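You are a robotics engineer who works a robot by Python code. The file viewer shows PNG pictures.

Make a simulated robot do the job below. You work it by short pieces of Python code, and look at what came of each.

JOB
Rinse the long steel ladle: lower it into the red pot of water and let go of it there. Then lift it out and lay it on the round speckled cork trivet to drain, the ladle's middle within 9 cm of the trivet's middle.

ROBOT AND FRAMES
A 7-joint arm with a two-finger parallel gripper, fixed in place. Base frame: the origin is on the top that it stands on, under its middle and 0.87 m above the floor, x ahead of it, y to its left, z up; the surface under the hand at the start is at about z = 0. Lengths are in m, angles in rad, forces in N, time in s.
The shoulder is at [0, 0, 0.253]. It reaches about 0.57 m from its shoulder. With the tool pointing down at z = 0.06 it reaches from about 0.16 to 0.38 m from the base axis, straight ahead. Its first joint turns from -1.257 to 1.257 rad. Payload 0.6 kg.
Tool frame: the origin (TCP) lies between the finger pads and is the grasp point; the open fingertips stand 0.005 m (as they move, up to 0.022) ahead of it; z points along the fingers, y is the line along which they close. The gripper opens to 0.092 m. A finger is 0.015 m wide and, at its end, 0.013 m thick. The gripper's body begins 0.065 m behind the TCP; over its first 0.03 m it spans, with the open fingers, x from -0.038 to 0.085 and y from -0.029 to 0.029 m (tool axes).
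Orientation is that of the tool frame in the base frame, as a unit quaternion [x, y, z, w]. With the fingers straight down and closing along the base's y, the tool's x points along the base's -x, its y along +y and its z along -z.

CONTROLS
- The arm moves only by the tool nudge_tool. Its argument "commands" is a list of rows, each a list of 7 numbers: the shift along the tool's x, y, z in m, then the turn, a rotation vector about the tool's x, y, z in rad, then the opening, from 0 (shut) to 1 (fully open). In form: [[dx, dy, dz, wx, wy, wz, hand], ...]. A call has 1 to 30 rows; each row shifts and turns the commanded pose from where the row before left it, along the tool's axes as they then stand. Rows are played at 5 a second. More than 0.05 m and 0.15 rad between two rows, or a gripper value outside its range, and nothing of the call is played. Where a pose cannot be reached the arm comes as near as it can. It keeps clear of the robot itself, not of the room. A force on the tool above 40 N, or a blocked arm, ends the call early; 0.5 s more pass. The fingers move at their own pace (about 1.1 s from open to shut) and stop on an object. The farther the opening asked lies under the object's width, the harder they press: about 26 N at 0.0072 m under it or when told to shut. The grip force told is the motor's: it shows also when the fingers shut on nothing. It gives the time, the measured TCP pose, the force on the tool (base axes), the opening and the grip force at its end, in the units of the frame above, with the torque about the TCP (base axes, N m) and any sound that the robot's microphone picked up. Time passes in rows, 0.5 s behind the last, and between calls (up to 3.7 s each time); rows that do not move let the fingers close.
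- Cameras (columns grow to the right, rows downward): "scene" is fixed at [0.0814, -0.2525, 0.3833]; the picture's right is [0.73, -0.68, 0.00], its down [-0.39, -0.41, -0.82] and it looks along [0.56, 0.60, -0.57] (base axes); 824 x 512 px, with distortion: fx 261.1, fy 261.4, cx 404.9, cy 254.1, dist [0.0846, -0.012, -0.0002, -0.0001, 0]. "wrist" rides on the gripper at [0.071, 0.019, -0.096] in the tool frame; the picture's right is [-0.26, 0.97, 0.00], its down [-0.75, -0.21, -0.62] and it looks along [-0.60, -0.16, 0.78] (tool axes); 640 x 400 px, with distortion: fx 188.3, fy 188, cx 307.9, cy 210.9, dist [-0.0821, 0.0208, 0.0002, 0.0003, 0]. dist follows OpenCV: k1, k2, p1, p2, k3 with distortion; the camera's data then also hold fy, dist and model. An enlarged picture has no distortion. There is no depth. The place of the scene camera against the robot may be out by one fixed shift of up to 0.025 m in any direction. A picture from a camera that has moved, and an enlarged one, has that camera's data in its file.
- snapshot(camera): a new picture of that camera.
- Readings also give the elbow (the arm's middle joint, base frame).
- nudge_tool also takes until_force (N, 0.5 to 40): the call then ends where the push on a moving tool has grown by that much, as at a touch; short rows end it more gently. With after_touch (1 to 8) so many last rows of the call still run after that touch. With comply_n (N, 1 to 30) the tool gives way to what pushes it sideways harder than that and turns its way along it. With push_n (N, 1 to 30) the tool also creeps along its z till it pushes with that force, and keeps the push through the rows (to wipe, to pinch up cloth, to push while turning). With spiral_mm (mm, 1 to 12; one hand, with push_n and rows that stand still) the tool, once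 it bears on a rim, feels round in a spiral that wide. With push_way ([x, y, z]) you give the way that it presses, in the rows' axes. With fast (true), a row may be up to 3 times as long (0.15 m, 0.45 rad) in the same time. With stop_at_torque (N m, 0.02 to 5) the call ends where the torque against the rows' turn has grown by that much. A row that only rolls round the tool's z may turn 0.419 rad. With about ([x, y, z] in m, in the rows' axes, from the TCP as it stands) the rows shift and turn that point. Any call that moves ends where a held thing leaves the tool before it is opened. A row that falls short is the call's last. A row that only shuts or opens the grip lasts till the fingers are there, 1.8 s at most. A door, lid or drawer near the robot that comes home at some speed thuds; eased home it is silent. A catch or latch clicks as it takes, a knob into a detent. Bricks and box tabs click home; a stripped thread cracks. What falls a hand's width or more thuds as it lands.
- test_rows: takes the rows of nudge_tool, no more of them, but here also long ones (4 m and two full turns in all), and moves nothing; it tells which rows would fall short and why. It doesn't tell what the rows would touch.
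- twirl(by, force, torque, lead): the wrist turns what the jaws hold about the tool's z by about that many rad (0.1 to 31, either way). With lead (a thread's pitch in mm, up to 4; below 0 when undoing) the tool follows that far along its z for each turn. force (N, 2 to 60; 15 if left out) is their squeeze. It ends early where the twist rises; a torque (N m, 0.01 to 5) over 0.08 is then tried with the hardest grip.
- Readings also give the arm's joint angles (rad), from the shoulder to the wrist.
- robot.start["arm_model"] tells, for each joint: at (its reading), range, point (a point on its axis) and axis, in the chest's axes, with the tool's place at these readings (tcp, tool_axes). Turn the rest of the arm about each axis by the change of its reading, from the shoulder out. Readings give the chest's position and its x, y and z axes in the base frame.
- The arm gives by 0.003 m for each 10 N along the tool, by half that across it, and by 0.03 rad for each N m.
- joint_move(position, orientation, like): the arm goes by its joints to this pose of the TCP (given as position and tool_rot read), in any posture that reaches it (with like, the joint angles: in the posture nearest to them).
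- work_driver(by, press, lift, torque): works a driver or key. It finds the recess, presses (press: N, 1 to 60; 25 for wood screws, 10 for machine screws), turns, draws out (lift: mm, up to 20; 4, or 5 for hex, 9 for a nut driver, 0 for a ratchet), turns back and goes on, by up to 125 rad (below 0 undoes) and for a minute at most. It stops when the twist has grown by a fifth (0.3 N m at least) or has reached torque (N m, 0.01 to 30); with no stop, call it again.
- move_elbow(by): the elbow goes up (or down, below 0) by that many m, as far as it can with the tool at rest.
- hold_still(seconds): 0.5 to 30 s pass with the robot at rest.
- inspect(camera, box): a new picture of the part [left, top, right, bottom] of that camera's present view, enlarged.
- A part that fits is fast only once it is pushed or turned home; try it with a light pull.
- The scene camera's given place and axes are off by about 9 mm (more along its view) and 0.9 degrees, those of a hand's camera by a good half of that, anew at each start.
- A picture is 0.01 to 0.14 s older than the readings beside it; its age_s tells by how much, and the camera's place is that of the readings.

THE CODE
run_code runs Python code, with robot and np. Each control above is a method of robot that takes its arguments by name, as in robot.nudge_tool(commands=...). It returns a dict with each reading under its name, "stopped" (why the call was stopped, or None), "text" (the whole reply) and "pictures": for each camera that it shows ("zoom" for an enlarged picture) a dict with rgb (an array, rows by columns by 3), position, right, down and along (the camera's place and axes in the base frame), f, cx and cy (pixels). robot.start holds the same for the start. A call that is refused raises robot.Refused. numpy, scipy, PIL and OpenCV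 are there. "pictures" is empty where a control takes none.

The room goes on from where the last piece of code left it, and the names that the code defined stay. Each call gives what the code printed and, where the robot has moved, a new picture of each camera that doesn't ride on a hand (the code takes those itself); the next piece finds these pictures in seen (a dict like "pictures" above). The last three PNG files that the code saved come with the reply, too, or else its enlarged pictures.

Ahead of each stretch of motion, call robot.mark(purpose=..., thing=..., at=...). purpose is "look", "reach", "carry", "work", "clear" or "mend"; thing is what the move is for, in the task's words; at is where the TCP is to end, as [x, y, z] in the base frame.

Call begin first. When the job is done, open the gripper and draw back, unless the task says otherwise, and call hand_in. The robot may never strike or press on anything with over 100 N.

Request:
begin()

```text
The code runs in /workdir/runs/start0.
time: 0.0
position: [0.1472, -0.1415, 0.328]
tool_rot: [0.0, 1.0, -0.001, 0.0]
wrist_force: [0.7, 0.4, 0.6]
moment: [0.05, 0.03, 0.04]
gripper_width: 0.092
finger_force: 0.1
joint angles: [0.733, 0.014, -0.031, 1.304, -0.002, 1.826, -0.763]
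elbow: [0.0184, -0.0166, 0.4434]
chest position: [-0.0007, -0.0006, 0.2535]
chest axes: [[1.0, 0.0, 0.0], [0.0, 1.0, 0.0], [0.0, 0.0, 1.0]]
at 0 s; pictures: scene
```

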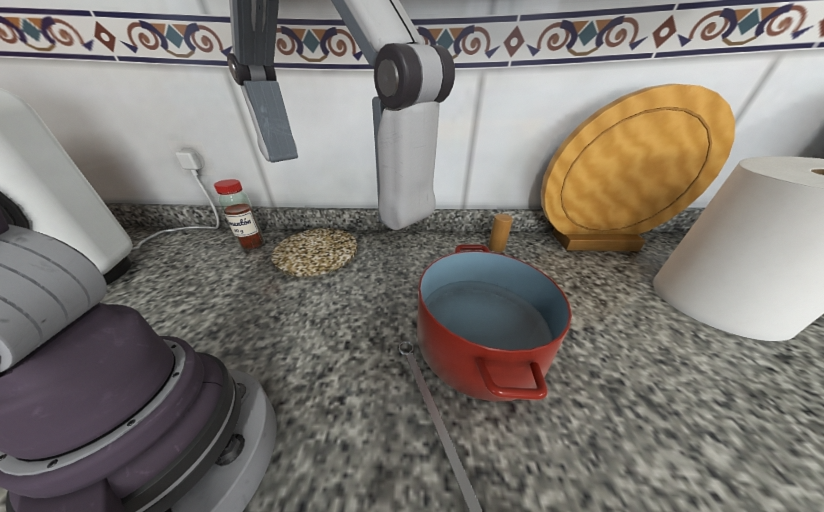

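```python
print(robot.start.keys())
print(robot.start['arm_model'])
from PIL import Image
s=robot.snapshot(camera='scene'); w=robot.snapshot(camera='wrist')
for k,p in (('scene',s['pictures']['scene']),('wrist',w['pictures']['wrist'])):
    print({a:b for a,b in p.items() if a!='rgb'})
S0=s['pictures']['scene']; W0=w['pictures']['wrist']
Image.fromarray(S0['rgb']).resize((1648,1024),Image.LANCZOS).save('s.png')
Image.fromarray(W0['rgb']).resize((1280,800),Image.LANCZOS).save('w.png')
```

```text
dict_keys(['stopped', 'text', 'time', 'position', 'tool_rot', 'wrist_force', 'moment', 'gripper_width', 'finger_force', 'joint angles', 'elbow', 'chest position', 'chest axes', 'pictures', 'arm_model'])
{'at': [0.73356, 0.01326, -0.03089, 1.30324, -0.00262, 1.82492, -0.76201], 'range': [[-1.20428, 1.20428], [-1.46608, 2.05949], [-2.56563, 2.56563], [0.03491, 2.56563], [-1.46608, 1.46608], [-2.00713, 2.00713], [-3.00197, 3.00197]], 'point': [[0.0, 0.0, -0.103], [0.0, 0.0, 0.0], [0.0006, -0.0005, 0.057], [0.0182, -0.0173, 0.1897], [0.1139, -0.1091, 0.2475], [0.1469, -0.1406, 0.2594], [0.1469, -0.1406, 0.2014]], 'axis': [[0.0, 0.0, -1.0], [0.6696, 0.7427, 0.0], [0.0099, -0.0089, 0.9999], [0.6922, 0.7217, -0.0004], [0.1813, -0.1744, -0.9678], [0.6904, 0.7235, -0.0011], [-0.0006, -0.0009, -1.0]], 'slides': [False, False, False, False, False, False, False], 'tcp': [0.1468, -0.1407, 0.0754], 'tool_axes': [[-1.0, 0.0001, 0.0006], [0.0001, 1.0, -0.0009], [-0.0006, -0.0009, -1.0]]}
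{'position': array([ 0.0814, -0.2525,  0.3833]), 'right': array([ 0.7324, -0.6809,  0.    ]), 'down': array([-0.3855, -0.4147, -0.8242]), 'along': array([ 0.5612,  0.6037, -0.5663]), 'f': 261.1, 'cx': 404.9, 'cy': 254.1, 'fy': 261.4, 'dist': array([ 0.0846, -0.012 , -0.0002, -0.0001,  0.    ]), 'model': 'radial', 'age_s': 0.11}
{'position': array([ 0.0745, -0.1202,  0.4231]), 'right': array([ 0.2618,  0.9651, -0.0016]), 'down': array([ 0.7543, -0.2035,  0.6243]), 'along': array([ 0.6021, -0.1646, -0.7812]), 'f': 188.3, 'cx': 307.9, 'cy': 210.9, 'fy': 188.0, 'dist': array([-0.0821,  0.0208,  0.0002,  0.0003,  0.    ]), 'model': 'radial', 'age_s': 0.079}
at 0 s; pictures: s.png, w.png
```

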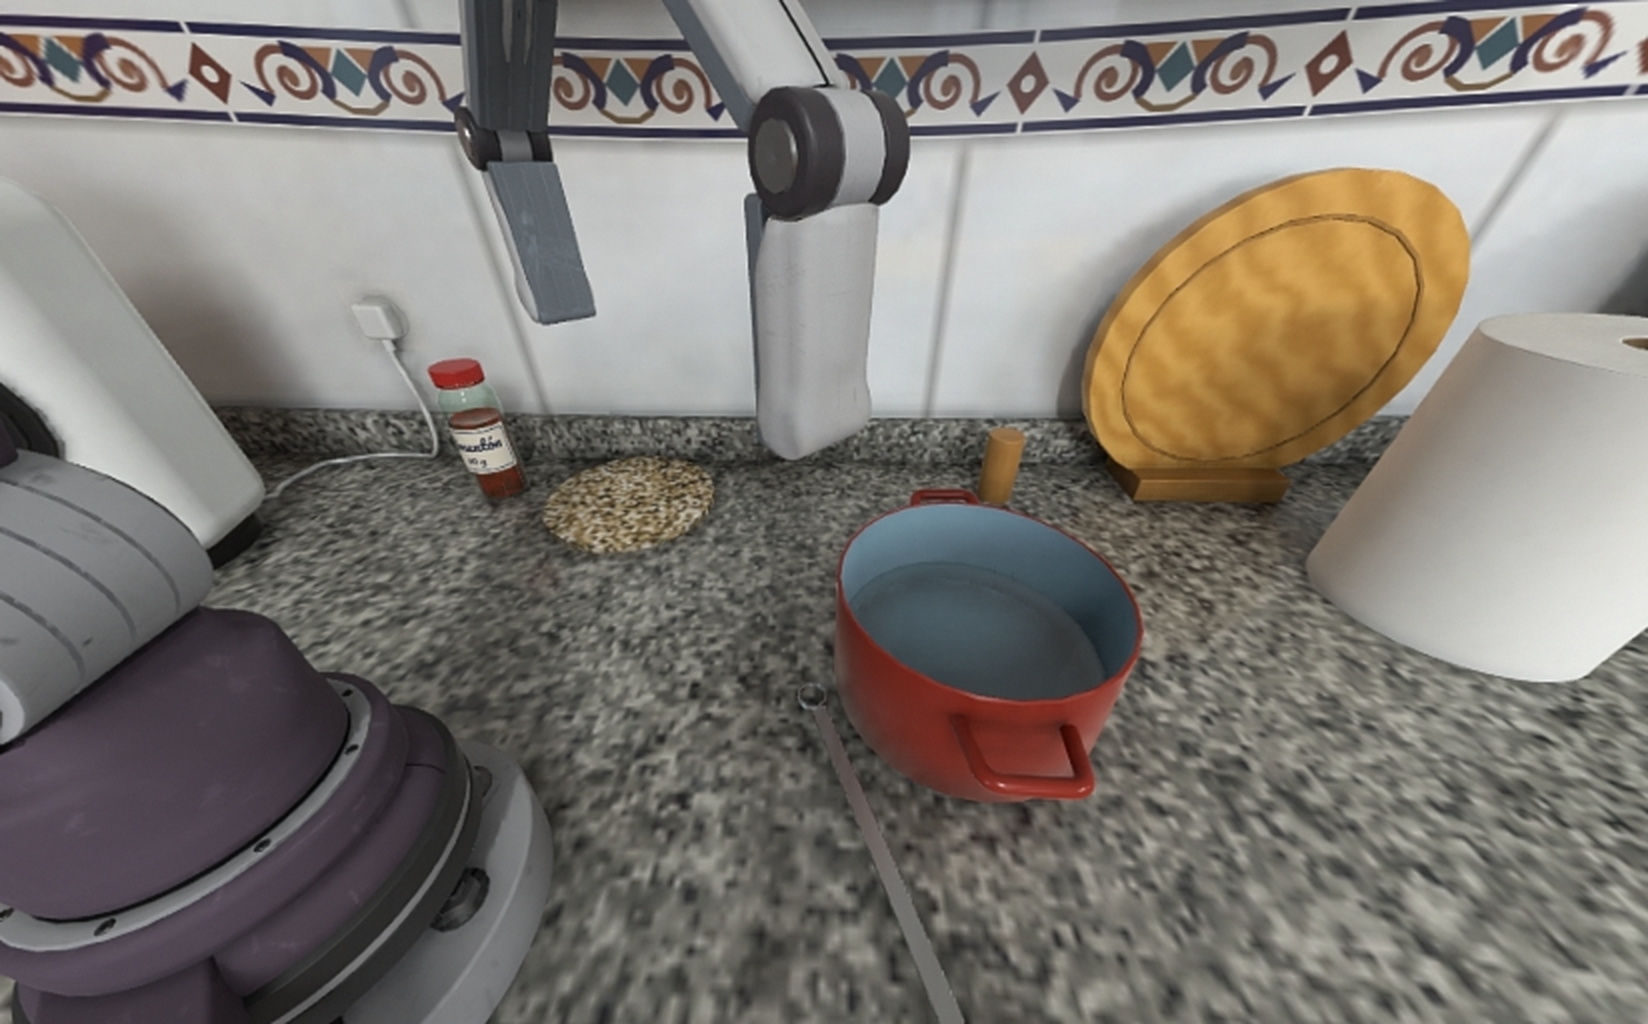

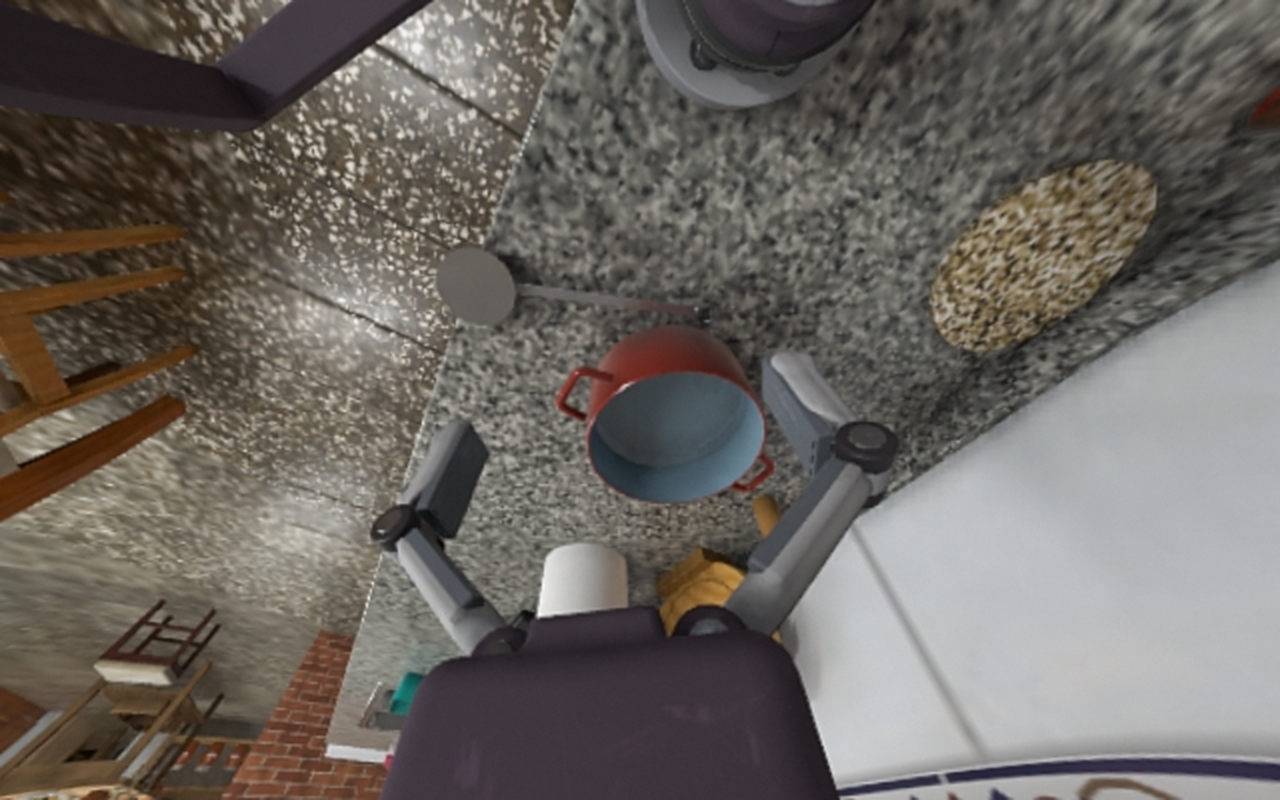

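```python
Z=[]
for i,(c,b) in enumerate([('wrist',[205,95,375,200]),('scene',[370,320,560,512]),('wrist',[208,110,288,175])]):
    r=robot.inspect(camera=c,box=b); p=r['pictures']['zoom']; Z.append(p)
    print({a:b for a,b in p.items() if a!='rgb'},p['rgb'].shape)
    Image.fromarray(p['rgb']).save(f'z{i}.png')
```

```text
{'position': array([ 0.0745, -0.1202,  0.4231]), 'right': array([ 0.2618,  0.9651, -0.0016]), 'down': array([ 0.7543, -0.2035,  0.6243]), 'along': array([ 0.6021, -0.1646, -0.7812]), 'f': 670.6, 'cx': 388.6, 'cy': 435.5, 'age_s': 0.079} (397, 640, 3)
{'position': array([ 0.0814, -0.2525,  0.3833]), 'right': array([ 0.7324, -0.6809,  0.    ]), 'down': array([-0.3855, -0.4147, -0.8242]), 'along': array([ 0.5612,  0.6037, -0.5663]), 'f': 748.8, 'cx': 246.0, 'cy': -183.2, 'age_s': 0.11} (511, 824, 3)
{'position': array([ 0.0745, -0.1202,  0.4231]), 'right': array([ 0.2618,  0.9651, -0.0016]), 'down': array([ 0.7543, -0.2035,  0.6243]), 'along': array([ 0.6021, -0.1646, -0.7812]), 'f': 1074.2, 'cx': 674.9, 'cy': 602.6, 'age_s': 0.079} (397, 640, 3)
at 0 s; pictures: z0.png, z1.png, z2.png
```

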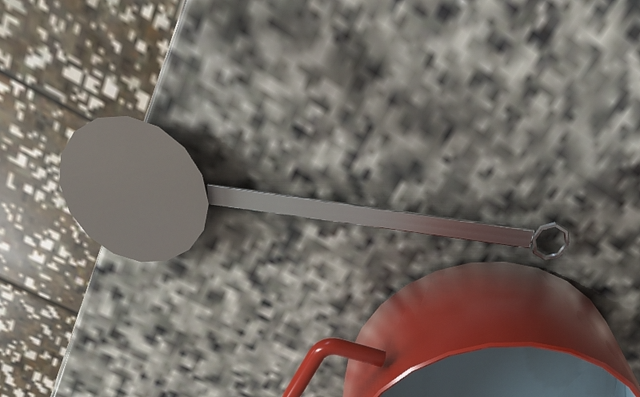

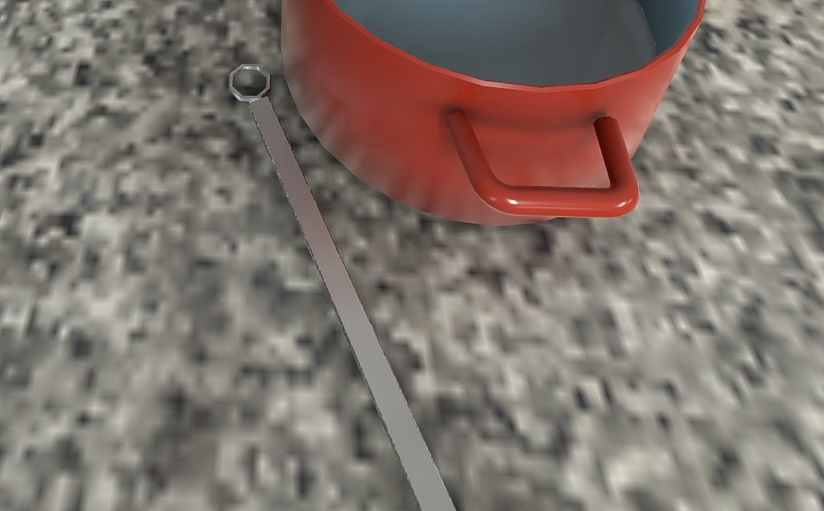

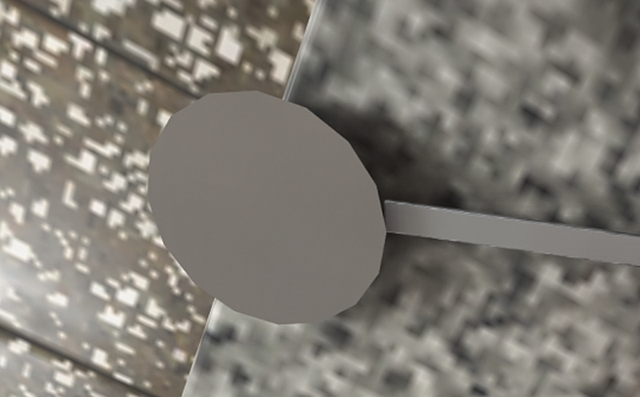

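```python
import cv2
from scipy.spatial.transform import Rotation as Rot
from scipy.optimize import least_squares
np.set_printoptions(precision=4,suppress=True)
def Kof(p): return np.array([[p['f'],0,p['cx']],[0,p.get('fy',p['f']),p['cy']],[0,0,1.]])
def Rof(p):
    R=np.array([p['right'],p['down'],p['along']]).T
    u,s,vt=np.linalg.svd(R); return u@vt
def ray(p,uv):
    d=np.array(p.get('dist',np.zeros(5)),float)
    n=cv2.undistortPointsIter(np.array([[uv]],float),Kof(p),d,None,None,(3,100,1e-9))[0,0]
    v=Rof(p)@np.array([n[0],n[1],1]); return np.array(p['position']),v/np.linalg.norm(v)
def onz(p,uv,z=0):
    o,v=ray(p,uv); return o+v*(z-o[2])/v[2]
def proj(p,X):
    X=np.atleast_2d(X); Xc=(X-p['position'])@Rof(p)
    return cv2.projectPoints(Xc,np.zeros(3),np.zeros(3),Kof(p),np.array(p.get('dist',np.zeros(5)),float))[0][:,0]
def tri(obs):
    A=np.zeros((3,3));b=np.zeros(3);rs=[ray(p,uv) for p,uv in obs]
    for o,v in rs:
        M=np.eye(3)-np.outer(v,v);A+=M;b+=M@o
    X=np.linalg.solve(A,b)
    return X,[float(np.linalg.norm(np.cross(X-o,v))) for o,v in rs]
print('ring',tri([(Z[0],(550,240)),(Z[1],(249.5,82))]))
print('ring z0',onz(Z[0],(550,240),0.003),onz(Z[1],(249.5,82),0.003))
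print('handle end',tri([(Z[0],(532,238.5)),(Z[1],(258.5,100))]))
print('pot handle',tri([(Z[0],(385,358)),(Z[1],(455,115))]))
for z in (0,0.02,0.03,0.04,0.05):
    print(z,'neck',onz(Z[2],(386,217),z),'bowl c',onz(Z[2],(267,207),z),'far',onz(Z[2],(148,190),z),onz(Z[2],(250,91),z),onz(Z[2],(285,324),z))
print('edge',onz(Z[0],(185,0)),onz(Z[0],(148,120)),onz(Z[0],(55,397)))
for i,(c,b) in enumerate([('wrist',[265,150,400,265]),('scene',[400,225,590,410]),('wrist',[445,65,600,190])]):
    r=robot.inspect(camera=c,box=b); p=r['pictures']['zoom']; Z.append(p)
    Image.fromarray(p['rgb']).save(f'z{i}.png')
```

```text
ring (array([ 0.2538, -0.0693,  0.0365]), [0.0005660863927487105, 0.0005660863927487315])
ring z0 [ 0.2686 -0.0648  0.003 ] [ 0.2711 -0.0515  0.003 ]
handle end (array([ 0.2511, -0.0793,  0.0339]), [0.0004520486297957723, 0.00045204862979570444])
pot handle (array([ 0.2686, -0.1753,  0.1054]), [0.0024962864473382475, 0.0024962864473381855])
0 neck [ 0.1844 -0.268   0.    ] bowl c [ 0.1687 -0.3112  0.    ] far [ 0.1508 -0.3524  0.    ] [ 0.1292 -0.2966  0.    ] [ 0.2143 -0.3277 -0.    ]
0.02 neck [ 0.1792 -0.2611  0.02  ] bowl c [ 0.1642 -0.3022  0.02  ] far [ 0.1472 -0.3414  0.02  ] [ 0.1266 -0.2883  0.02  ] [ 0.2077 -0.3178  0.02  ]
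0.03 neck [ 0.1766 -0.2576  0.03  ] bowl c [ 0.162  -0.2976  0.03  ] far [ 0.1454 -0.3359  0.03  ] [ 0.1253 -0.2841  0.03  ] [ 0.2044 -0.3129  0.03  ]
0.04 neck [ 0.174  -0.2541  0.04  ] bowl c [ 0.1598 -0.2931  0.04  ] far [ 0.1436 -0.3304  0.04  ] [ 0.124  -0.2799  0.04  ] [ 0.2011 -0.308   0.04  ]
0.05 neck [ 0.1714 -0.2506  0.05  ] bowl c [ 0.1576 -0.2886  0.05  ] far [ 0.1418 -0.3249  0.05  ] [ 0.1227 -0.2758  0.05  ] [ 0.1978 -0.3031  0.05  ]
edge [ 0.0862 -0.2363  0.    ] [ 0.1349 -0.2837  0.    ] [ 0.2967 -0.4483 -0.    ]
at 0 s; pictures: z0.png, z1.png, z2.png
```

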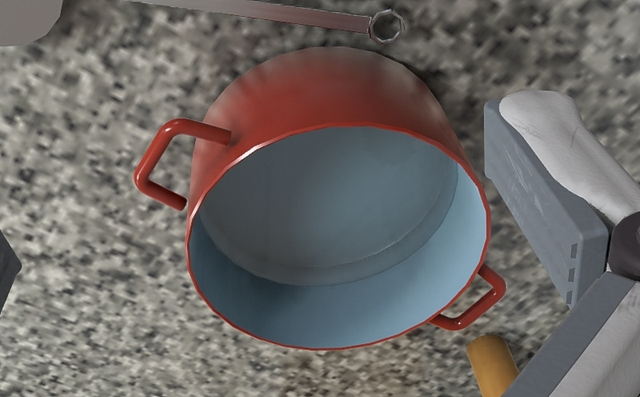

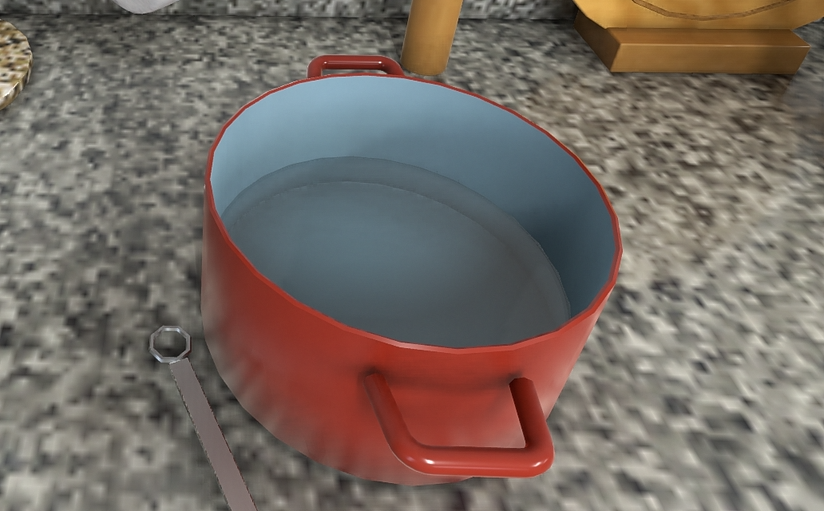

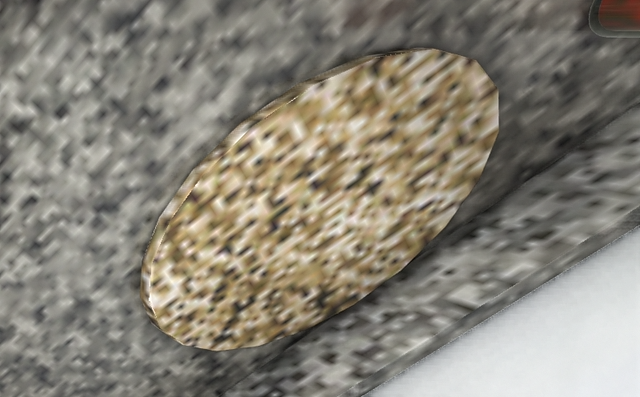

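```python
def topdown(p,z=0,xr=(-0.15,0.6),yr=(-0.45,0.45),res=0.001):
    xs=np.arange(xr[1],xr[0],-res); ys=np.arange(yr[1],yr[0],-res)
    X,Y=np.meshgrid(xs,ys,indexing='ij'); P=np.stack([X,Y,np.full_like(X,z)],-1).reshape(-1,3)
    Xc=(P-p['position'])@Rof(p)
    x=Xc[:,0]/Xc[:,2]; y=Xc[:,1]/Xc[:,2]; r2=x*x+y*y
    d=p.get('dist',np.zeros(5)); k=1+d[0]*r2+d[1]*r2*r2
    u=p['f']*(x*k+2*d[2]*x*y+d[3]*(r2+2*x*x))+p['cx']; v=p.get('fy',p['f'])*(y*k+d[2]*(r2+2*y*y)+2*d[3]*x*y)+p['cy']
    bad=(Xc[:,2]<0.01)|(r2>5.5); u[bad]=-1
    return cv2.remap(p['rgb'],u.reshape(X.shape).astype('f4'),v.reshape(X.shape).astype('f4'),cv2.INTER_CUBIC)
def grid(im,xr=(-0.15,0.6),yr=(-0.45,0.45),res=0.001,step=0.1):
    im=im.copy()
    for x in np.arange(np.ceil(xr[0]/step)*step,xr[1],step):
        r=int(round((xr[1]-x)/res)); cv2.line(im,(0,r),(im.shape[1],r),(0,255,0),1); cv2.putText(im,f'x{x:.2f}',(2,r-2),0,0.4,(255,255,0))
    for y in np.arange(np.ceil(yr[0]/step)*step,yr[1],step):
        c=int(round((yr[1]-y)/res)); cv2.line(im,(c,0),(c,im.shape[0]),(0,255,0),1); cv2.putText(im,f'y{y:.2f}',(c+2,12),0,0.4,(255,255,0))
    return im
Ts=topdown(S0);Tw=topdown(W0)
Image.fromarray(grid(Ts)).save('ts.png');Image.fromarray(grid(Tw)).save('tw.png')
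```

```text
at 0 s; pictures: ts.png, tw.png
```

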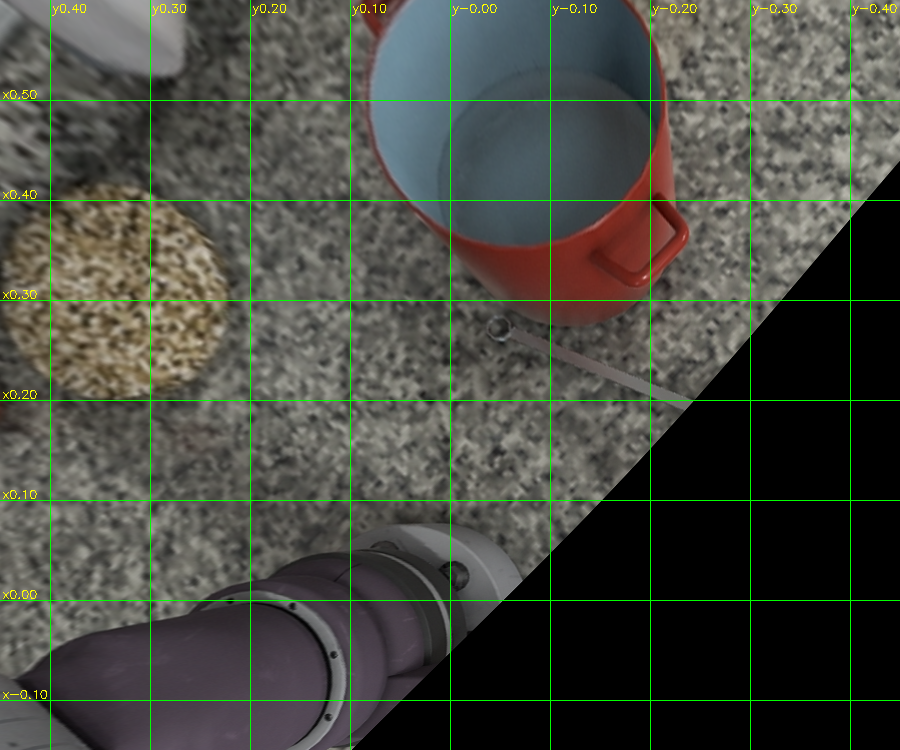

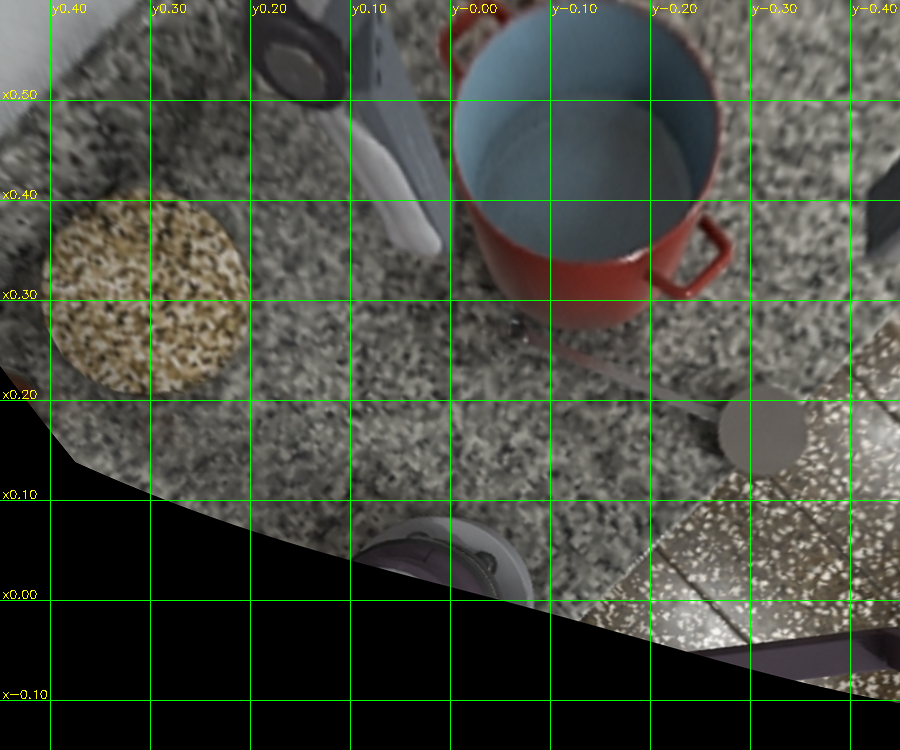

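```python
def avgshot(cam,n=4):
    ps=[robot.snapshot(camera=cam)['pictures'][cam] for _ in range(n)]
    p=dict(ps[0]); p['rgb']=np.mean([q['rgb'] for q in ps],0).round().astype('u1'); return p
S0=avgshot('scene');W0=avgshot('wrist')
def bp(im,s1=1.5,s2=8):
    g=cv2.cvtColor(im,cv2.COLOR_RGB2GRAY).astype('f4'); return cv2.GaussianBlur(g,(0,0),s1)-cv2.GaussianBlur(g,(0,0),s2)
def match(pa,pb,h=24,srch=35,step=20,thr=0.6,xr=(-0.15,0.6),yr=(-0.45,0.45),res=0.001):
    Ta=topdown(pa,0,xr,yr,res);Tb=topdown(pb,0,xr,yr,res);A=bp(Ta);B=bp(Tb);out=[]
    for r in range(h+srch,A.shape[0]-h-srch,step):
        for c in range(h+srch,A.shape[1]-h-srch,step):
            if Ta[r-h:r+h+1,c-h:c+h+1].max(2).min()==0 or Tb[r-h:r+h+1,c-h:c+h+1].max(2).min()==0: continue
            t=A[r-h:r+h+1,c-h:c+h+1]
            if np.median(abs(t))<3: continue
            m=cv2.matchTemplate(B[r-h-srch:r+h+srch+1,c-h-srch:c+h+srch+1],t,cv2.TM_CCOEFF_NORMED)
            _,mx,_,(j,i)=cv2.minMaxLoc(m)
            if mx>thr and 0<i<2*srch and 0<j<2*srch:
                di=0.5*(m[i-1,j]-m[i+1,j])/(m[i-1,j]-2*mx+m[i+1,j]);dj=0.5*(m[i,j-1]-m[i,j+1])/(m[i,j-1]-2*mx+m[i,j+1])
                out.append([xr[1]-r*res,yr[1]-c*res,xr[1]-(r+i+di-srch)*res,yr[1]-(c+j+dj-srch)*res,mx])
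    return np.array(out)
M=match(W0,S0); print(len(M))
for m in M[::3]: print(m[:2],m[2:4]-m[:2],m[4].round(2))
```

```text
451
[ 0.541 -0.269] [0.0198 0.0078] 0.71
[ 0.541 -0.329] [0.0216 0.0029] 0.9
[ 0.541 -0.389] [0.022  0.0004] 0.85
[ 0.521 -0.269] [0.019  0.0085] 0.7
[ 0.521 -0.329] [0.0213 0.003 ] 0.9
[ 0.521 -0.389] [0.0205 0.0003] 0.9
[ 0.501 -0.289] [0.0192 0.0052] 0.8
[ 0.501 -0.349] [0.0202 0.0022] 0.86
[0.481 0.271] [0.0088 0.032 ] 0.71
[0.481 0.211] [0.0103 0.0276] 0.94
[ 0.481 -0.289] [0.0177 0.0053] 0.74
[ 0.481 -0.349] [0.0188 0.0016] 0.85
[0.461 0.291] [0.0069 0.0322] 0.78
[0.461 0.231] [0.0087 0.0279] 0.94
[0.461 0.171] [0.0098 0.0257] 0.93
[ 0.461 -0.309] [0.0169 0.0033] 0.92
[ 0.461 -0.369] [0.0177 0.0007] 0.9
[0.441 0.291] [0.0066 0.0311] 0.9
[0.441 0.231] [0.0074 0.0279] 0.94
[0.441 0.171] [0.0083 0.0249] 0.94
[ 0.441 -0.269] [0.0147 0.0048] 0.63
[ 0.441 -0.329] [0.0155 0.0023] 0.92
[ 0.441 -0.389] [ 0.017 -0.001] 0.93
[0.421 0.251] [0.0056 0.0291] 0.8
[0.421 0.191] [0.0073 0.0256] 0.95
[0.421 0.131] [0.0082 0.0231] 0.93
[ 0.421 -0.289] [0.0143 0.0041] 0.89
[ 0.421 -0.349] [0.0151 0.0009] 0.94
[0.401 0.251] [0.0053 0.0329] 0.8
[0.401 0.191] [0.0063 0.0251] 0.95
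[0.401 0.131] [0.0072 0.0226] 0.94
[ 0.401 -0.289] [0.0133 0.0029] 0.93
[ 0.401 -0.349] [0.0145 0.0006] 0.93
[0.381 0.231] [0.0047 0.032 ] 0.78
[0.381 0.171] [0.0052 0.0236] 0.95
[0.381 0.111] [0.0061 0.021 ] 0.95
[ 0.381 -0.309] [0.0125 0.0019] 0.93
[0.361 0.271] [0.0036 0.034 ] 0.93
[0.361 0.211] [0.0044 0.0296] 0.73
[0.361 0.151] [0.0046 0.0224] 0.95
[0.361 0.091] [0.0055 0.02  ] 0.91
[ 0.361 -0.309] [0.0117 0.0017] 0.92
[0.341 0.271] [0.0027 0.0336] 0.93
[0.341 0.211] [0.0035 0.0305] 0.79
[0.341 0.151] [0.0032 0.0217] 0.96
[0.341 0.091] [0.0044 0.0193] 0.95
[ 0.341 -0.009] [0.0048 0.014 ] 0.64
[0.321 0.271] [0.0017 0.0328] 0.93
[0.321 0.211] [0.0022 0.0299] 0.82
[0.321 0.151] [0.0026 0.0214] 0.97
[0.321 0.091] [0.0034 0.0186] 0.95
[0.321 0.031] [0.0039 0.0165] 0.88
[ 0.321 -0.029] [0.0047 0.0145] 0.78
[ 0.321 -0.289] [0.0094 0.0019] 0.85
[0.301 0.271] [0.0006 0.0325] 0.92
[0.301 0.211] [0.0008 0.0292] 0.81
[0.301 0.151] [0.0016 0.0212] 0.95
[0.301 0.091] [0.0021 0.0183] 0.96
[0.301 0.031] [0.0032 0.0156] 0.96
[ 0.301 -0.029] [0.0042 0.0135] 0.91
[ 0.301 -0.249] [0.0066 0.0032] 0.8
[0.281 0.291] [-0.001   0.0329] 0.95
[0.281 0.231] [-0.      0.0299] 0.93
[0.281 0.171] [0.0003 0.0211] 0.96
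[0.281 0.111] [0.0011 0.0187] 0.96
[0.281 0.051] [0.0022 0.0161] 0.96
[ 0.281 -0.009] [0.003  0.0136] 0.96
[ 0.281 -0.069] [0.0048 0.0135] 0.71
[ 0.281 -0.229] [0.0059 0.004 ] 0.93
[0.261 0.331] [-0.0025  0.0343] 0.94
[0.261 0.271] [-0.0017  0.0313] 0.94
[0.261 0.211] [-0.0007  0.0278] 0.72
[0.261 0.151] [-0.0002  0.0202] 0.97
[0.261 0.091] [0.0007 0.0174] 0.95
[0.261 0.031] [0.0013 0.0148] 0.96
[ 0.261 -0.029] [0.0026 0.0127] 0.94
[ 0.261 -0.089] [0.0037 0.0106] 0.64
[ 0.261 -0.169] [0.004 0.006] 0.91
[ 0.261 -0.229] [0.0053 0.0039] 0.95
[0.241 0.331] [-0.0033  0.0336] 0.94
[0.241 0.271] [-0.0026  0.0308] 0.94
[0.241 0.211] [-0.0024  0.0231] 0.67
[0.241 0.151] [-0.0014  0.0194] 0.95
[0.241 0.091] [-0.0006  0.017 ] 0.96
[0.241 0.031] [0.0002 0.0147] 0.96
[ 0.241 -0.029] [0.0011 0.012 ] 0.96
[ 0.241 -0.089] [0.002  0.0093] 0.77
[ 0.241 -0.149] [0.0027 0.0067] 0.88
[ 0.241 -0.209] [0.0039 0.0041] 0.94
[0.221 0.371] [-0.0046  0.0341] 0.72
[0.221 0.311] [-0.0045  0.0322] 0.89
[0.221 0.251] [-0.0029  0.0293] 0.79
[0.221 0.191] [-0.0027  0.0207] 0.97
[0.221 0.131] [-0.0018  0.018 ] 0.96
[0.221 0.071] [-0.001  0.016] 0.97
[0.221 0.011] [-0.0002  0.0133] 0.96
[ 0.221 -0.049] [0.0006 0.0104] 0.96
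[ 0.221 -0.109] [0.0013 0.0083] 0.92
[ 0.221 -0.169] [0.0021 0.0057] 0.92
[0.201 0.371] [-0.0066  0.0278] 0.76
[0.201 0.311] [-0.0051  0.0314] 0.75
[0.201 0.251] [-0.0044  0.0243] 0.76
[0.201 0.191] [-0.0036  0.0201] 0.96
[0.201 0.131] [-0.0028  0.0176] 0.96
[0.201 0.071] [-0.0018  0.0156] 0.95
[0.201 0.011] [-0.0009  0.0126] 0.96
[ 0.201 -0.049] [-0.0005  0.0101] 0.96
[ 0.201 -0.109] [0.0005 0.0078] 0.95
[ 0.201 -0.169] [0.0013 0.0049] 0.96
[0.181 0.331] [-0.0069  0.0254] 0.93
[0.181 0.271] [-0.0054  0.0232] 0.96
[0.181 0.211] [-0.0049  0.0207] 0.96
[0.181 0.151] [-0.004  0.018] 0.96
[0.181 0.091] [-0.0031  0.0157] 0.96
[0.181 0.031] [-0.0023  0.013 ] 0.95
[ 0.181 -0.029] [-0.0014  0.0111] 0.95
[ 0.181 -0.089] [-0.0007  0.0084] 0.97
[ 0.181 -0.149] [0.0003 0.0056] 0.97
[0.161 0.311] [-0.0074  0.0242] 0.94
[0.161 0.251] [-0.0064  0.0217] 0.94
[0.161 0.191] [-0.0053  0.0193] 0.96
[0.161 0.131] [-0.0048  0.0168] 0.96
[0.161 0.071] [-0.004   0.0145] 0.95
[0.161 0.011] [-0.0028  0.0117] 0.96
[ 0.161 -0.049] [-0.0023  0.0093] 0.97
[ 0.161 -0.109] [-0.0015  0.0068] 0.96
[0.141 0.291] [-0.008   0.0227] 0.96
[0.141 0.231] [-0.007   0.0203] 0.95
[0.141 0.171] [-0.006   0.0178] 0.98
[0.141 0.111] [-0.0051  0.0154] 0.95
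[0.141 0.051] [-0.0044  0.013 ] 0.97
[ 0.141 -0.009] [-0.0034  0.0106] 0.96
[ 0.141 -0.069] [-0.0024  0.0084] 0.95
[ 0.141 -0.129] [-0.0019  0.0059] 0.96
[0.121 0.211] [-0.0075  0.0193] 0.95
[0.121 0.151] [-0.0065  0.0168] 0.95
[0.121 0.091] [-0.0056  0.0143] 0.97
[0.121 0.031] [-0.0049  0.0119] 0.97
[ 0.121 -0.029] [-0.004   0.0096] 0.95
[ 0.121 -0.089] [-0.0033  0.0072] 0.97
[0.101 0.171] [-0.0077  0.017 ] 0.96
[0.101 0.111] [-0.0071  0.0147] 0.97
[0.101 0.051] [-0.0058  0.0127] 0.92
[ 0.101 -0.009] [-0.0056  0.01  ] 0.85
[ 0.101 -0.069] [-0.0042  0.0072] 0.97
[0.081 0.111] [-0.0078  0.0146] 0.95
[0.081 0.051] [-0.0057  0.0128] 0.7
[ 0.081 -0.009] [-0.0084  0.0283] 0.71
[ 0.081 -0.069] [-0.0051  0.007 ] 0.96
[ 0.061 -0.009] [-0.0082  0.0312] 0.8
[ 0.041 -0.029] [-0.0098  0.0279] 0.74
at 0 s; pictures: none, as the robot has not moved
```

```python
ZF=[]
for i,(c,b) in enumerate([('scene',[225,70,455,240]),('wrist',[180,200,270,280]),('wrist',[370,165,460,250])]):
    r=robot.inspect(camera=c,box=b); p=r['pictures']['zoom']; ZF.append(p)
    im=Image.fromarray(p['rgb']); im=im.resize((im.width*2,im.height*2),Image.LANCZOS); a=np.array(im)
    T=np.array(robot.start['position']);Rt=Rot.from_quat(robot.start['tool_rot']).as_matrix()
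    for sx in(-1,1):
        for sy in(-1,1):
            u=proj(p,T+Rt@np.array([sx*.0075,sy*.046,.005]))[0]*2+0.5; cv2.circle(a,(int(u[0]),int(u[1])),4,(0,255,0) if sx>0 else (255,0,0),-1)
    Image.fromarray(a).save(f'z{i}.png')
```

```text
at 0 s; pictures: z0.png, z1.png, z2.png
```

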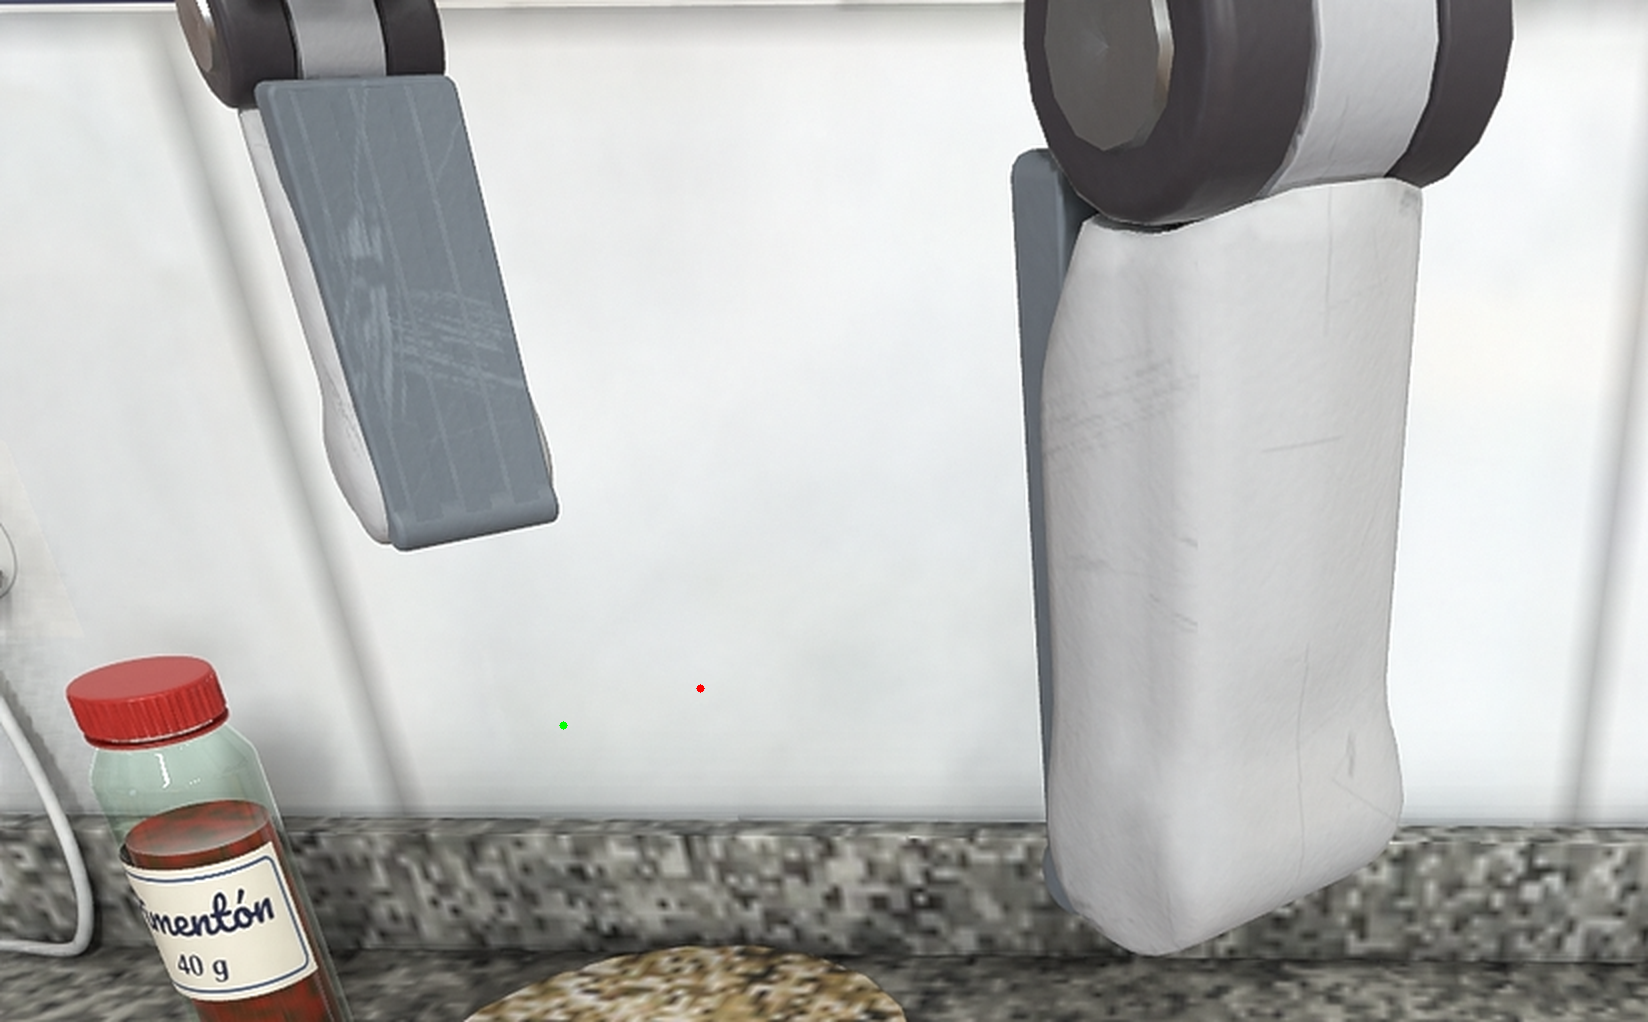

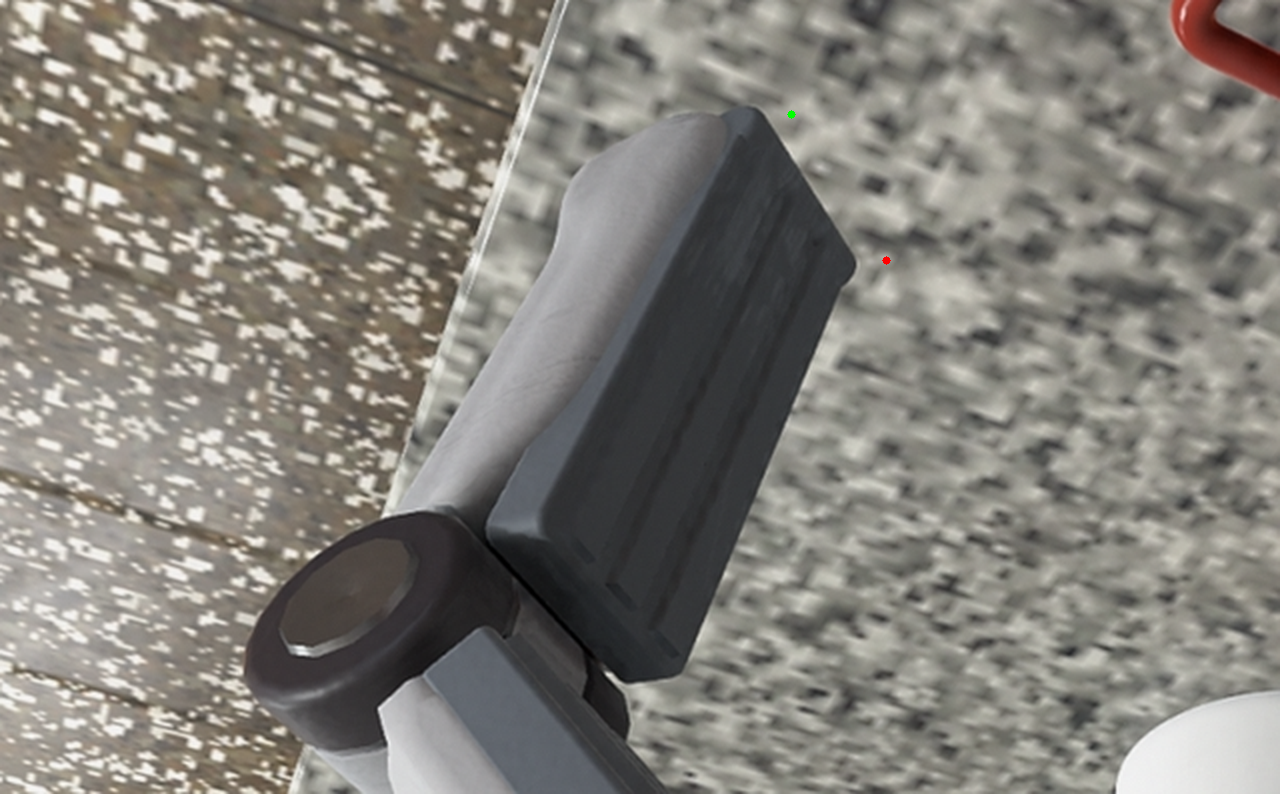

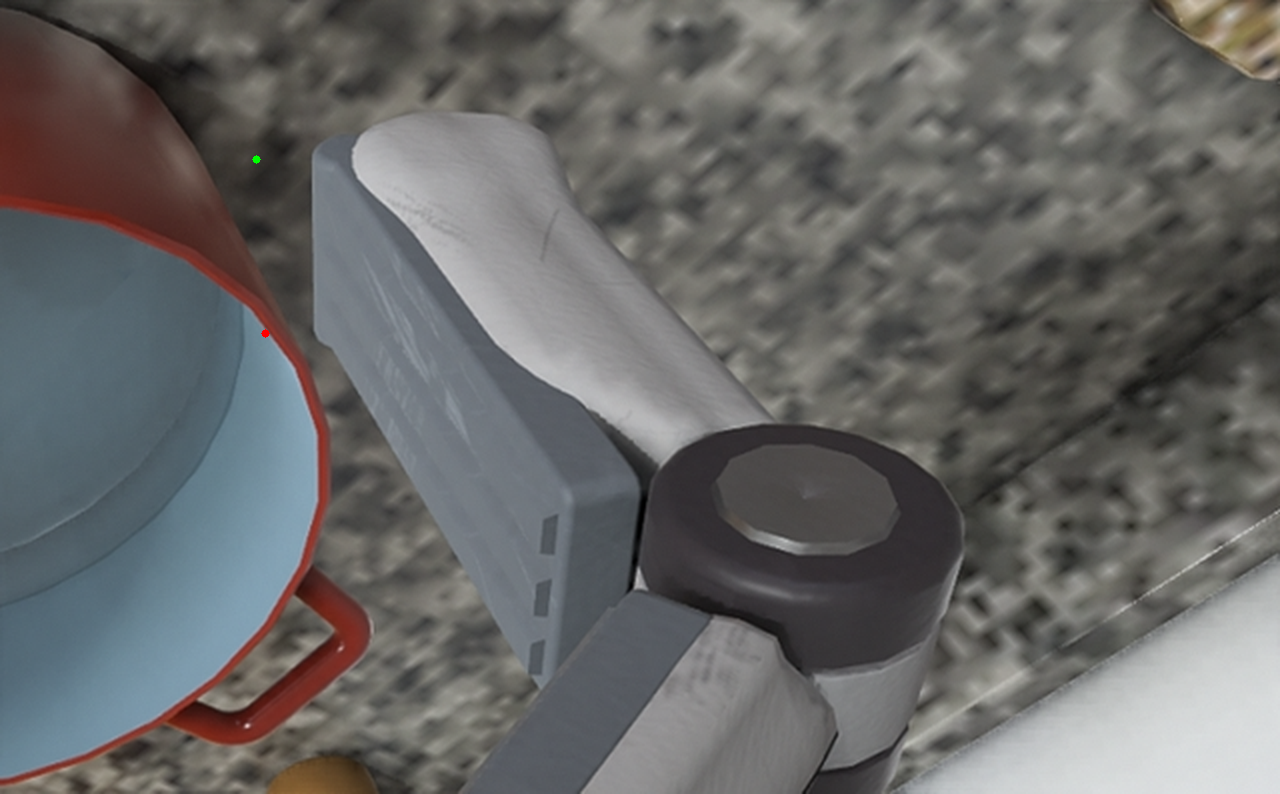

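```python
T0=np.array(robot.start['position']);Rt0=Rot.from_quat(robot.start['tool_rot']).as_matrix()
def corr(p,c):
    q=dict(p);R=Rof(p);q['position']=np.array(p['position'])+R@c[:3];R2=R@Rot.from_rotvec(c[3:6]).as_matrix()
    q['right'],q['down'],q['along']=R2.T;return q
def rays(p,uv):
    d=np.array(p.get('dist',np.zeros(5)),float)
    n=cv2.undistortPointsIter(np.array(uv,float).reshape(-1,1,2),Kof(p),d,None,None,(3,100,1e-9))[:,0]
    v=np.c_[n,np.ones(len(n))]@Rof(p).T; return np.array(p['position']),v/np.linalg.norm(v,axis=1)[:,None]
def onzs(p,uv,z=0):
    o,v=rays(p,uv);return o+v*((z-o[2])/v[:,2])[:,None]
G=M[(M[:,4]>0.9)&(np.hypot(M[:,0]-.305,M[:,1]-.305)>0.125)]
uw=proj(W0,np.c_[G[:,:2],np.zeros(len(G))]);us=proj(S0,np.c_[G[:,2:4],np.zeros(len(G))])
fo=[(0,(1,1),(396,547)),(0,(-1,1),(559,518)),(0,(1,-1),(1050,897)),(1,(1,-1),(757,106)),(1,(-1,-1),(858,263)),(2,(1,1),(312,148)),(2,(-1,1),(314,336))]
def resid(x):
    cs,cw=x[:6],x[6:12]
    r=[((onzs(corr(S0,cs),us)-onzs(corr(W0,cw),uw))[:,:2]/0.0006).ravel()]
    for i,(sx,sy),uv in fo:
        p=corr(ZF[i],cs if i==0 else cw); o,v=ray(p,(np.array(uv)-.5)/2)
        X=T0+Rt0@np.array([sx*.0075,sy*(.046+x[12]),.005+x[13]])
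        r.append(np.cross(X-o,v)/0.0005)
    r+= [cs[:3]/0.02,cs[3:]/0.012,cw[:3]/0.004,cw[3:]/0.006,x[12:]/0.001]
    return np.concatenate(r)
f=least_squares(resid,np.zeros(14),loss='soft_l1');CS,CW=f.x[:6],f.x[6:12]
print(f.x,f.cost,len(G));print(corr(S0,CS)['position'],corr(W0,CW)['position']);print(np.sqrt(np.diag(np.linalg.inv(f.jac.T@f.jac))))
print(resid(f.x)[2*len(G):])
cs=lambda p:corr(p,CS);cw=lambda p:corr(p,CW)
print('ring',tri([(cw(Z[0]),(550,240)),(cs(Z[1]),(249.5,82))]))
print('handle end',tri([(cw(Z[0]),(532,238.5)),(cs(Z[1]),(258.5,100))]))
print('pot handle',tri([(cw(Z[0]),(385,358)),(cs(Z[1]),(455,115))]))
# handle line = meeting of two planes
def plane(p,a,b):
    o,v1=ray(p,a);_,v2=ray(p,b);n=np.cross(v1,v2);return o,n/np.linalg.norm(n)
o2,n2=plane(cs(Z[1]),(258.5,100),(437,508))
for uv in [(532,238.5),(370,216.5),(208,194.5)]:
    o,v=ray(cw(Z[0]),uv);print(o+v*((o2-o)@n2)/(v@n2), v@n2)
```

```text
[ 0.0073  0.0124  0.0157 -0.0035  0.0005  0.0115 -0.0014  0.0009  0.0059
  0.0032  0.0071 -0.0034  0.0006  0.    ] 28.663510017831488 281
[ 0.0908 -0.2531  0.3642] [ 0.0784 -0.1227  0.419 ]
[0.0006 0.0008 0.001  0.0014 0.0039 0.0032 0.0005 0.0008 0.0012 0.0025
 0.0033 0.0037 0.0003 0.001 ]
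[ 0.1512  0.1458  0.7377 -0.4813  0.278   0.3205 -0.7377  0.8905  0.5308
 -0.0207  0.1669 -0.127  -0.0746 -0.2131  0.0859  0.312  -1.3917 -0.2037
  0.1046 -1.9461 -0.4802  0.3661  0.6204  0.7858 -0.289   0.0411  0.9552
 -0.3536  0.2127  1.487   0.5276  1.1765 -0.5737  0.6121  0.0337]
ring (array([ 0.2661, -0.0657,  0.0089]), [0.0003763392117035437, 0.00037633921170357996])
handle end (array([ 0.2627, -0.0764,  0.0073]), [0.0005160435037732119, 0.0005160435037732128])
pot handle (array([ 0.2776, -0.1768,  0.0869]), [4.216552928934864e-05, 4.216552928934342e-05])
[ 0.2595 -0.0774  0.0158] -0.10647498219651451
[ 0.2187 -0.1706  0.0204] -0.11124766181136421
[ 0.1805 -0.2579  0.0247] -0.1102476336155902
at 0 s; pictures: none, as the robot has not moved
```

```python
def fitcirc(obs,z0,zfix=False):
    def r(x):
        z=z0 if zfix else x[3]
        return np.concatenate([np.linalg.norm(onzs(p,uv,z)[:,:2]-x[:2],axis=1)-x[2] for p,uv in obs])
    c=onzs(obs[0][0],obs[0][1],z0).mean(0)
    f=least_squares(r,[c[0],c[1],0.09,z0]);return f.x,np.abs(f.fun).max()
rimS=[(207,185),(222,128),(270,91),(350,74),(440,83),(520,116),(590,175),(621,248),(605,295),(550,339),(460,351),(370,338),(290,300),(230,244)]
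rimW=[(187,250),(200,198),(250,150),(325,125),(400,131),(460,162),(488,215),(480,265),(430,320),(340,349),(260,338),(205,300)]
print('rim',fitcirc([(cs(Z[4]),rimS),(cw(Z[3]),rimW)],0.1))
watS=[(225,208),(260,177),(340,157),(420,168),(490,201),(545,251),(570,310)]
watW=[(198,220),(225,260),(280,283),(340,284),(400,260),(445,215),(458,170)]
print('water',fitcirc([(cs(Z[4]),watS),(cw(Z[3]),watW)],0.04))
floS=[(235,220),(280,191),(340,182),(420,192),(490,228),(540,280),(558,318)]
floW=[(215,237),(260,263),(320,267),(380,247),(430,205),(445,165)]
print('floor',fitcirc([(cs(Z[4]),floS),(cw(Z[3]),floW)],0.01))
print('bottom',fitcirc([(cw(Z[3]),[(210,110),(260,62),(330,46),(400,65),(440,110)]),(cs(Z[4]),[(215,360),(270,430),(350,475),(420,485)])],0.0))
trW=[(150,290),(165,230),(240,140),(330,78),(430,49),(480,65),(498,110),(470,190),(400,270),(300,330),(220,350),(165,332)]
print('trivet',fitcirc([(cw(Z[5]),trW)],0.008,True))
Gt=M[(M[:,4]>0.9)&(np.hypot(M[:,0]-.305,M[:,1]-.305)<0.07)]
print('trivet z',np.mean([tri([(cw(W0),proj(W0,[g[0],g[1],0])[0]),(cs(S0),proj(S0,[g[2],g[3],0])[0])])[0][2] for g in Gt]))
print('wall base',onzs(cs(S0),[(150,228),(280,229),(370,230),(450,231),(530,232)]))
print('jar',onzs(cs(S0),[(252,246)]),'shaker',onzs(cs(S0),[(497,250)]),'towel',onzs(cs(S0),[(655,285),(720,325),(780,340)]),'appl',onzs(cs(S0),[(130,268),(105,285)]))
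print('edge',onzs(cw(Z[0]),[(185,0),(148,120),(55,397)]))
bw=[(148,190),(150,151),(168,115),(203,94),(249,90),(297,104),(343,134),(376,180),(386,228),(380,268),(358,302),(323,322),(280,324),(232,309),(186,279),(158,236)]
for z in (0.02,0.03,0.04,0.05): print('bowl',fitcirc([(cw(Z[2]),bw)],z,True), onzs(cw(Z[2]),[(387,201),(386,233)],z))
print('handle w',onzs(cs(Z[1]),[(249,103),(268,97)],0.005), onzs(cs(Z[1]),[(420,510),(455,510)],0.025))
print('ring',fitcirc([(cs(Z[1]),[(228,84),(233,70),(248,63),(263,67),(271,81),(266,95),(251,102),(235,97)])],0.004,True))
```

```text
rim (array([ 0.3712, -0.129 ,  0.0999,  0.105 ]), np.float64(0.0021052709150299886))
water (array([ 0.368 , -0.1304,  0.0985,  0.0412]), np.float64(0.0025100056601837784))
floor (array([ 0.3604, -0.1346,  0.0977,  0.0277]), np.float64(0.0017058417662050712))
bottom (array([ 0.3725, -0.1288,  0.0994, -0.0036]), np.float64(0.0006670655593004338))
trivet (array([0.3039, 0.299 , 0.0993, 0.008 ]), np.float64(0.0009767547987896696))
trivet z 0.0117289610891948
wall base [[ 0.0377  0.703  -0.    ]
 [ 0.282   0.466   0.    ]
 [ 0.4604  0.2876  0.    ]
 [ 0.6173  0.1268  0.    ]
 [ 0.765  -0.0274  0.    ]]
jar [[0.1969 0.4261 0.    ]] shaker [[ 0.6248 -0.0132  0.    ]] towel [[ 0.7291 -0.2873  0.    ]
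 [ 0.6796 -0.374   0.    ]
 [ 0.7021 -0.4325  0.    ]] appl [[-0.0151  0.5077  0.    ]
 [-0.0529  0.4678  0.    ]]
edge [[ 0.0898 -0.2358  0.    ]
 [ 0.1383 -0.2822  0.    ]
 [ 0.2988 -0.443   0.    ]]
bowl (array([ 0.1701, -0.3013,  0.0432,  0.02  ]), np.float64(0.001077526624514713)) [[ 0.1766 -0.2567  0.02  ]
 [ 0.1874 -0.262   0.02  ]]
bowl (array([ 0.1678, -0.2968,  0.0421,  0.03  ]), np.float64(0.0010505295184289262)) [[ 0.1741 -0.2534  0.03  ]
 [ 0.1846 -0.2585  0.03  ]]
bowl (array([ 0.1655, -0.2923,  0.041 ,  0.04  ]), np.float64(0.001023521750305706)) [[ 0.1717 -0.25    0.04  ]
 [ 0.1819 -0.255   0.04  ]]
bowl (array([ 0.1632, -0.2878,  0.0399,  0.05  ]), np.float64(0.0009965103240427015)) [[ 0.1692 -0.2466  0.05  ]
 [ 0.1792 -0.2515  0.05  ]]
handle w [[ 0.2582 -0.0731  0.005 ]
 [ 0.2683 -0.0776  0.005 ]] [[ 0.1832 -0.2369  0.025 ]
 [ 0.1918 -0.245   0.025 ]]
ring (array([ 0.2681, -0.0631,  0.0124,  0.004 ]), np.float64(0.0003597945670548268))
at 0 s; pictures: none, as the robot has not moved
```

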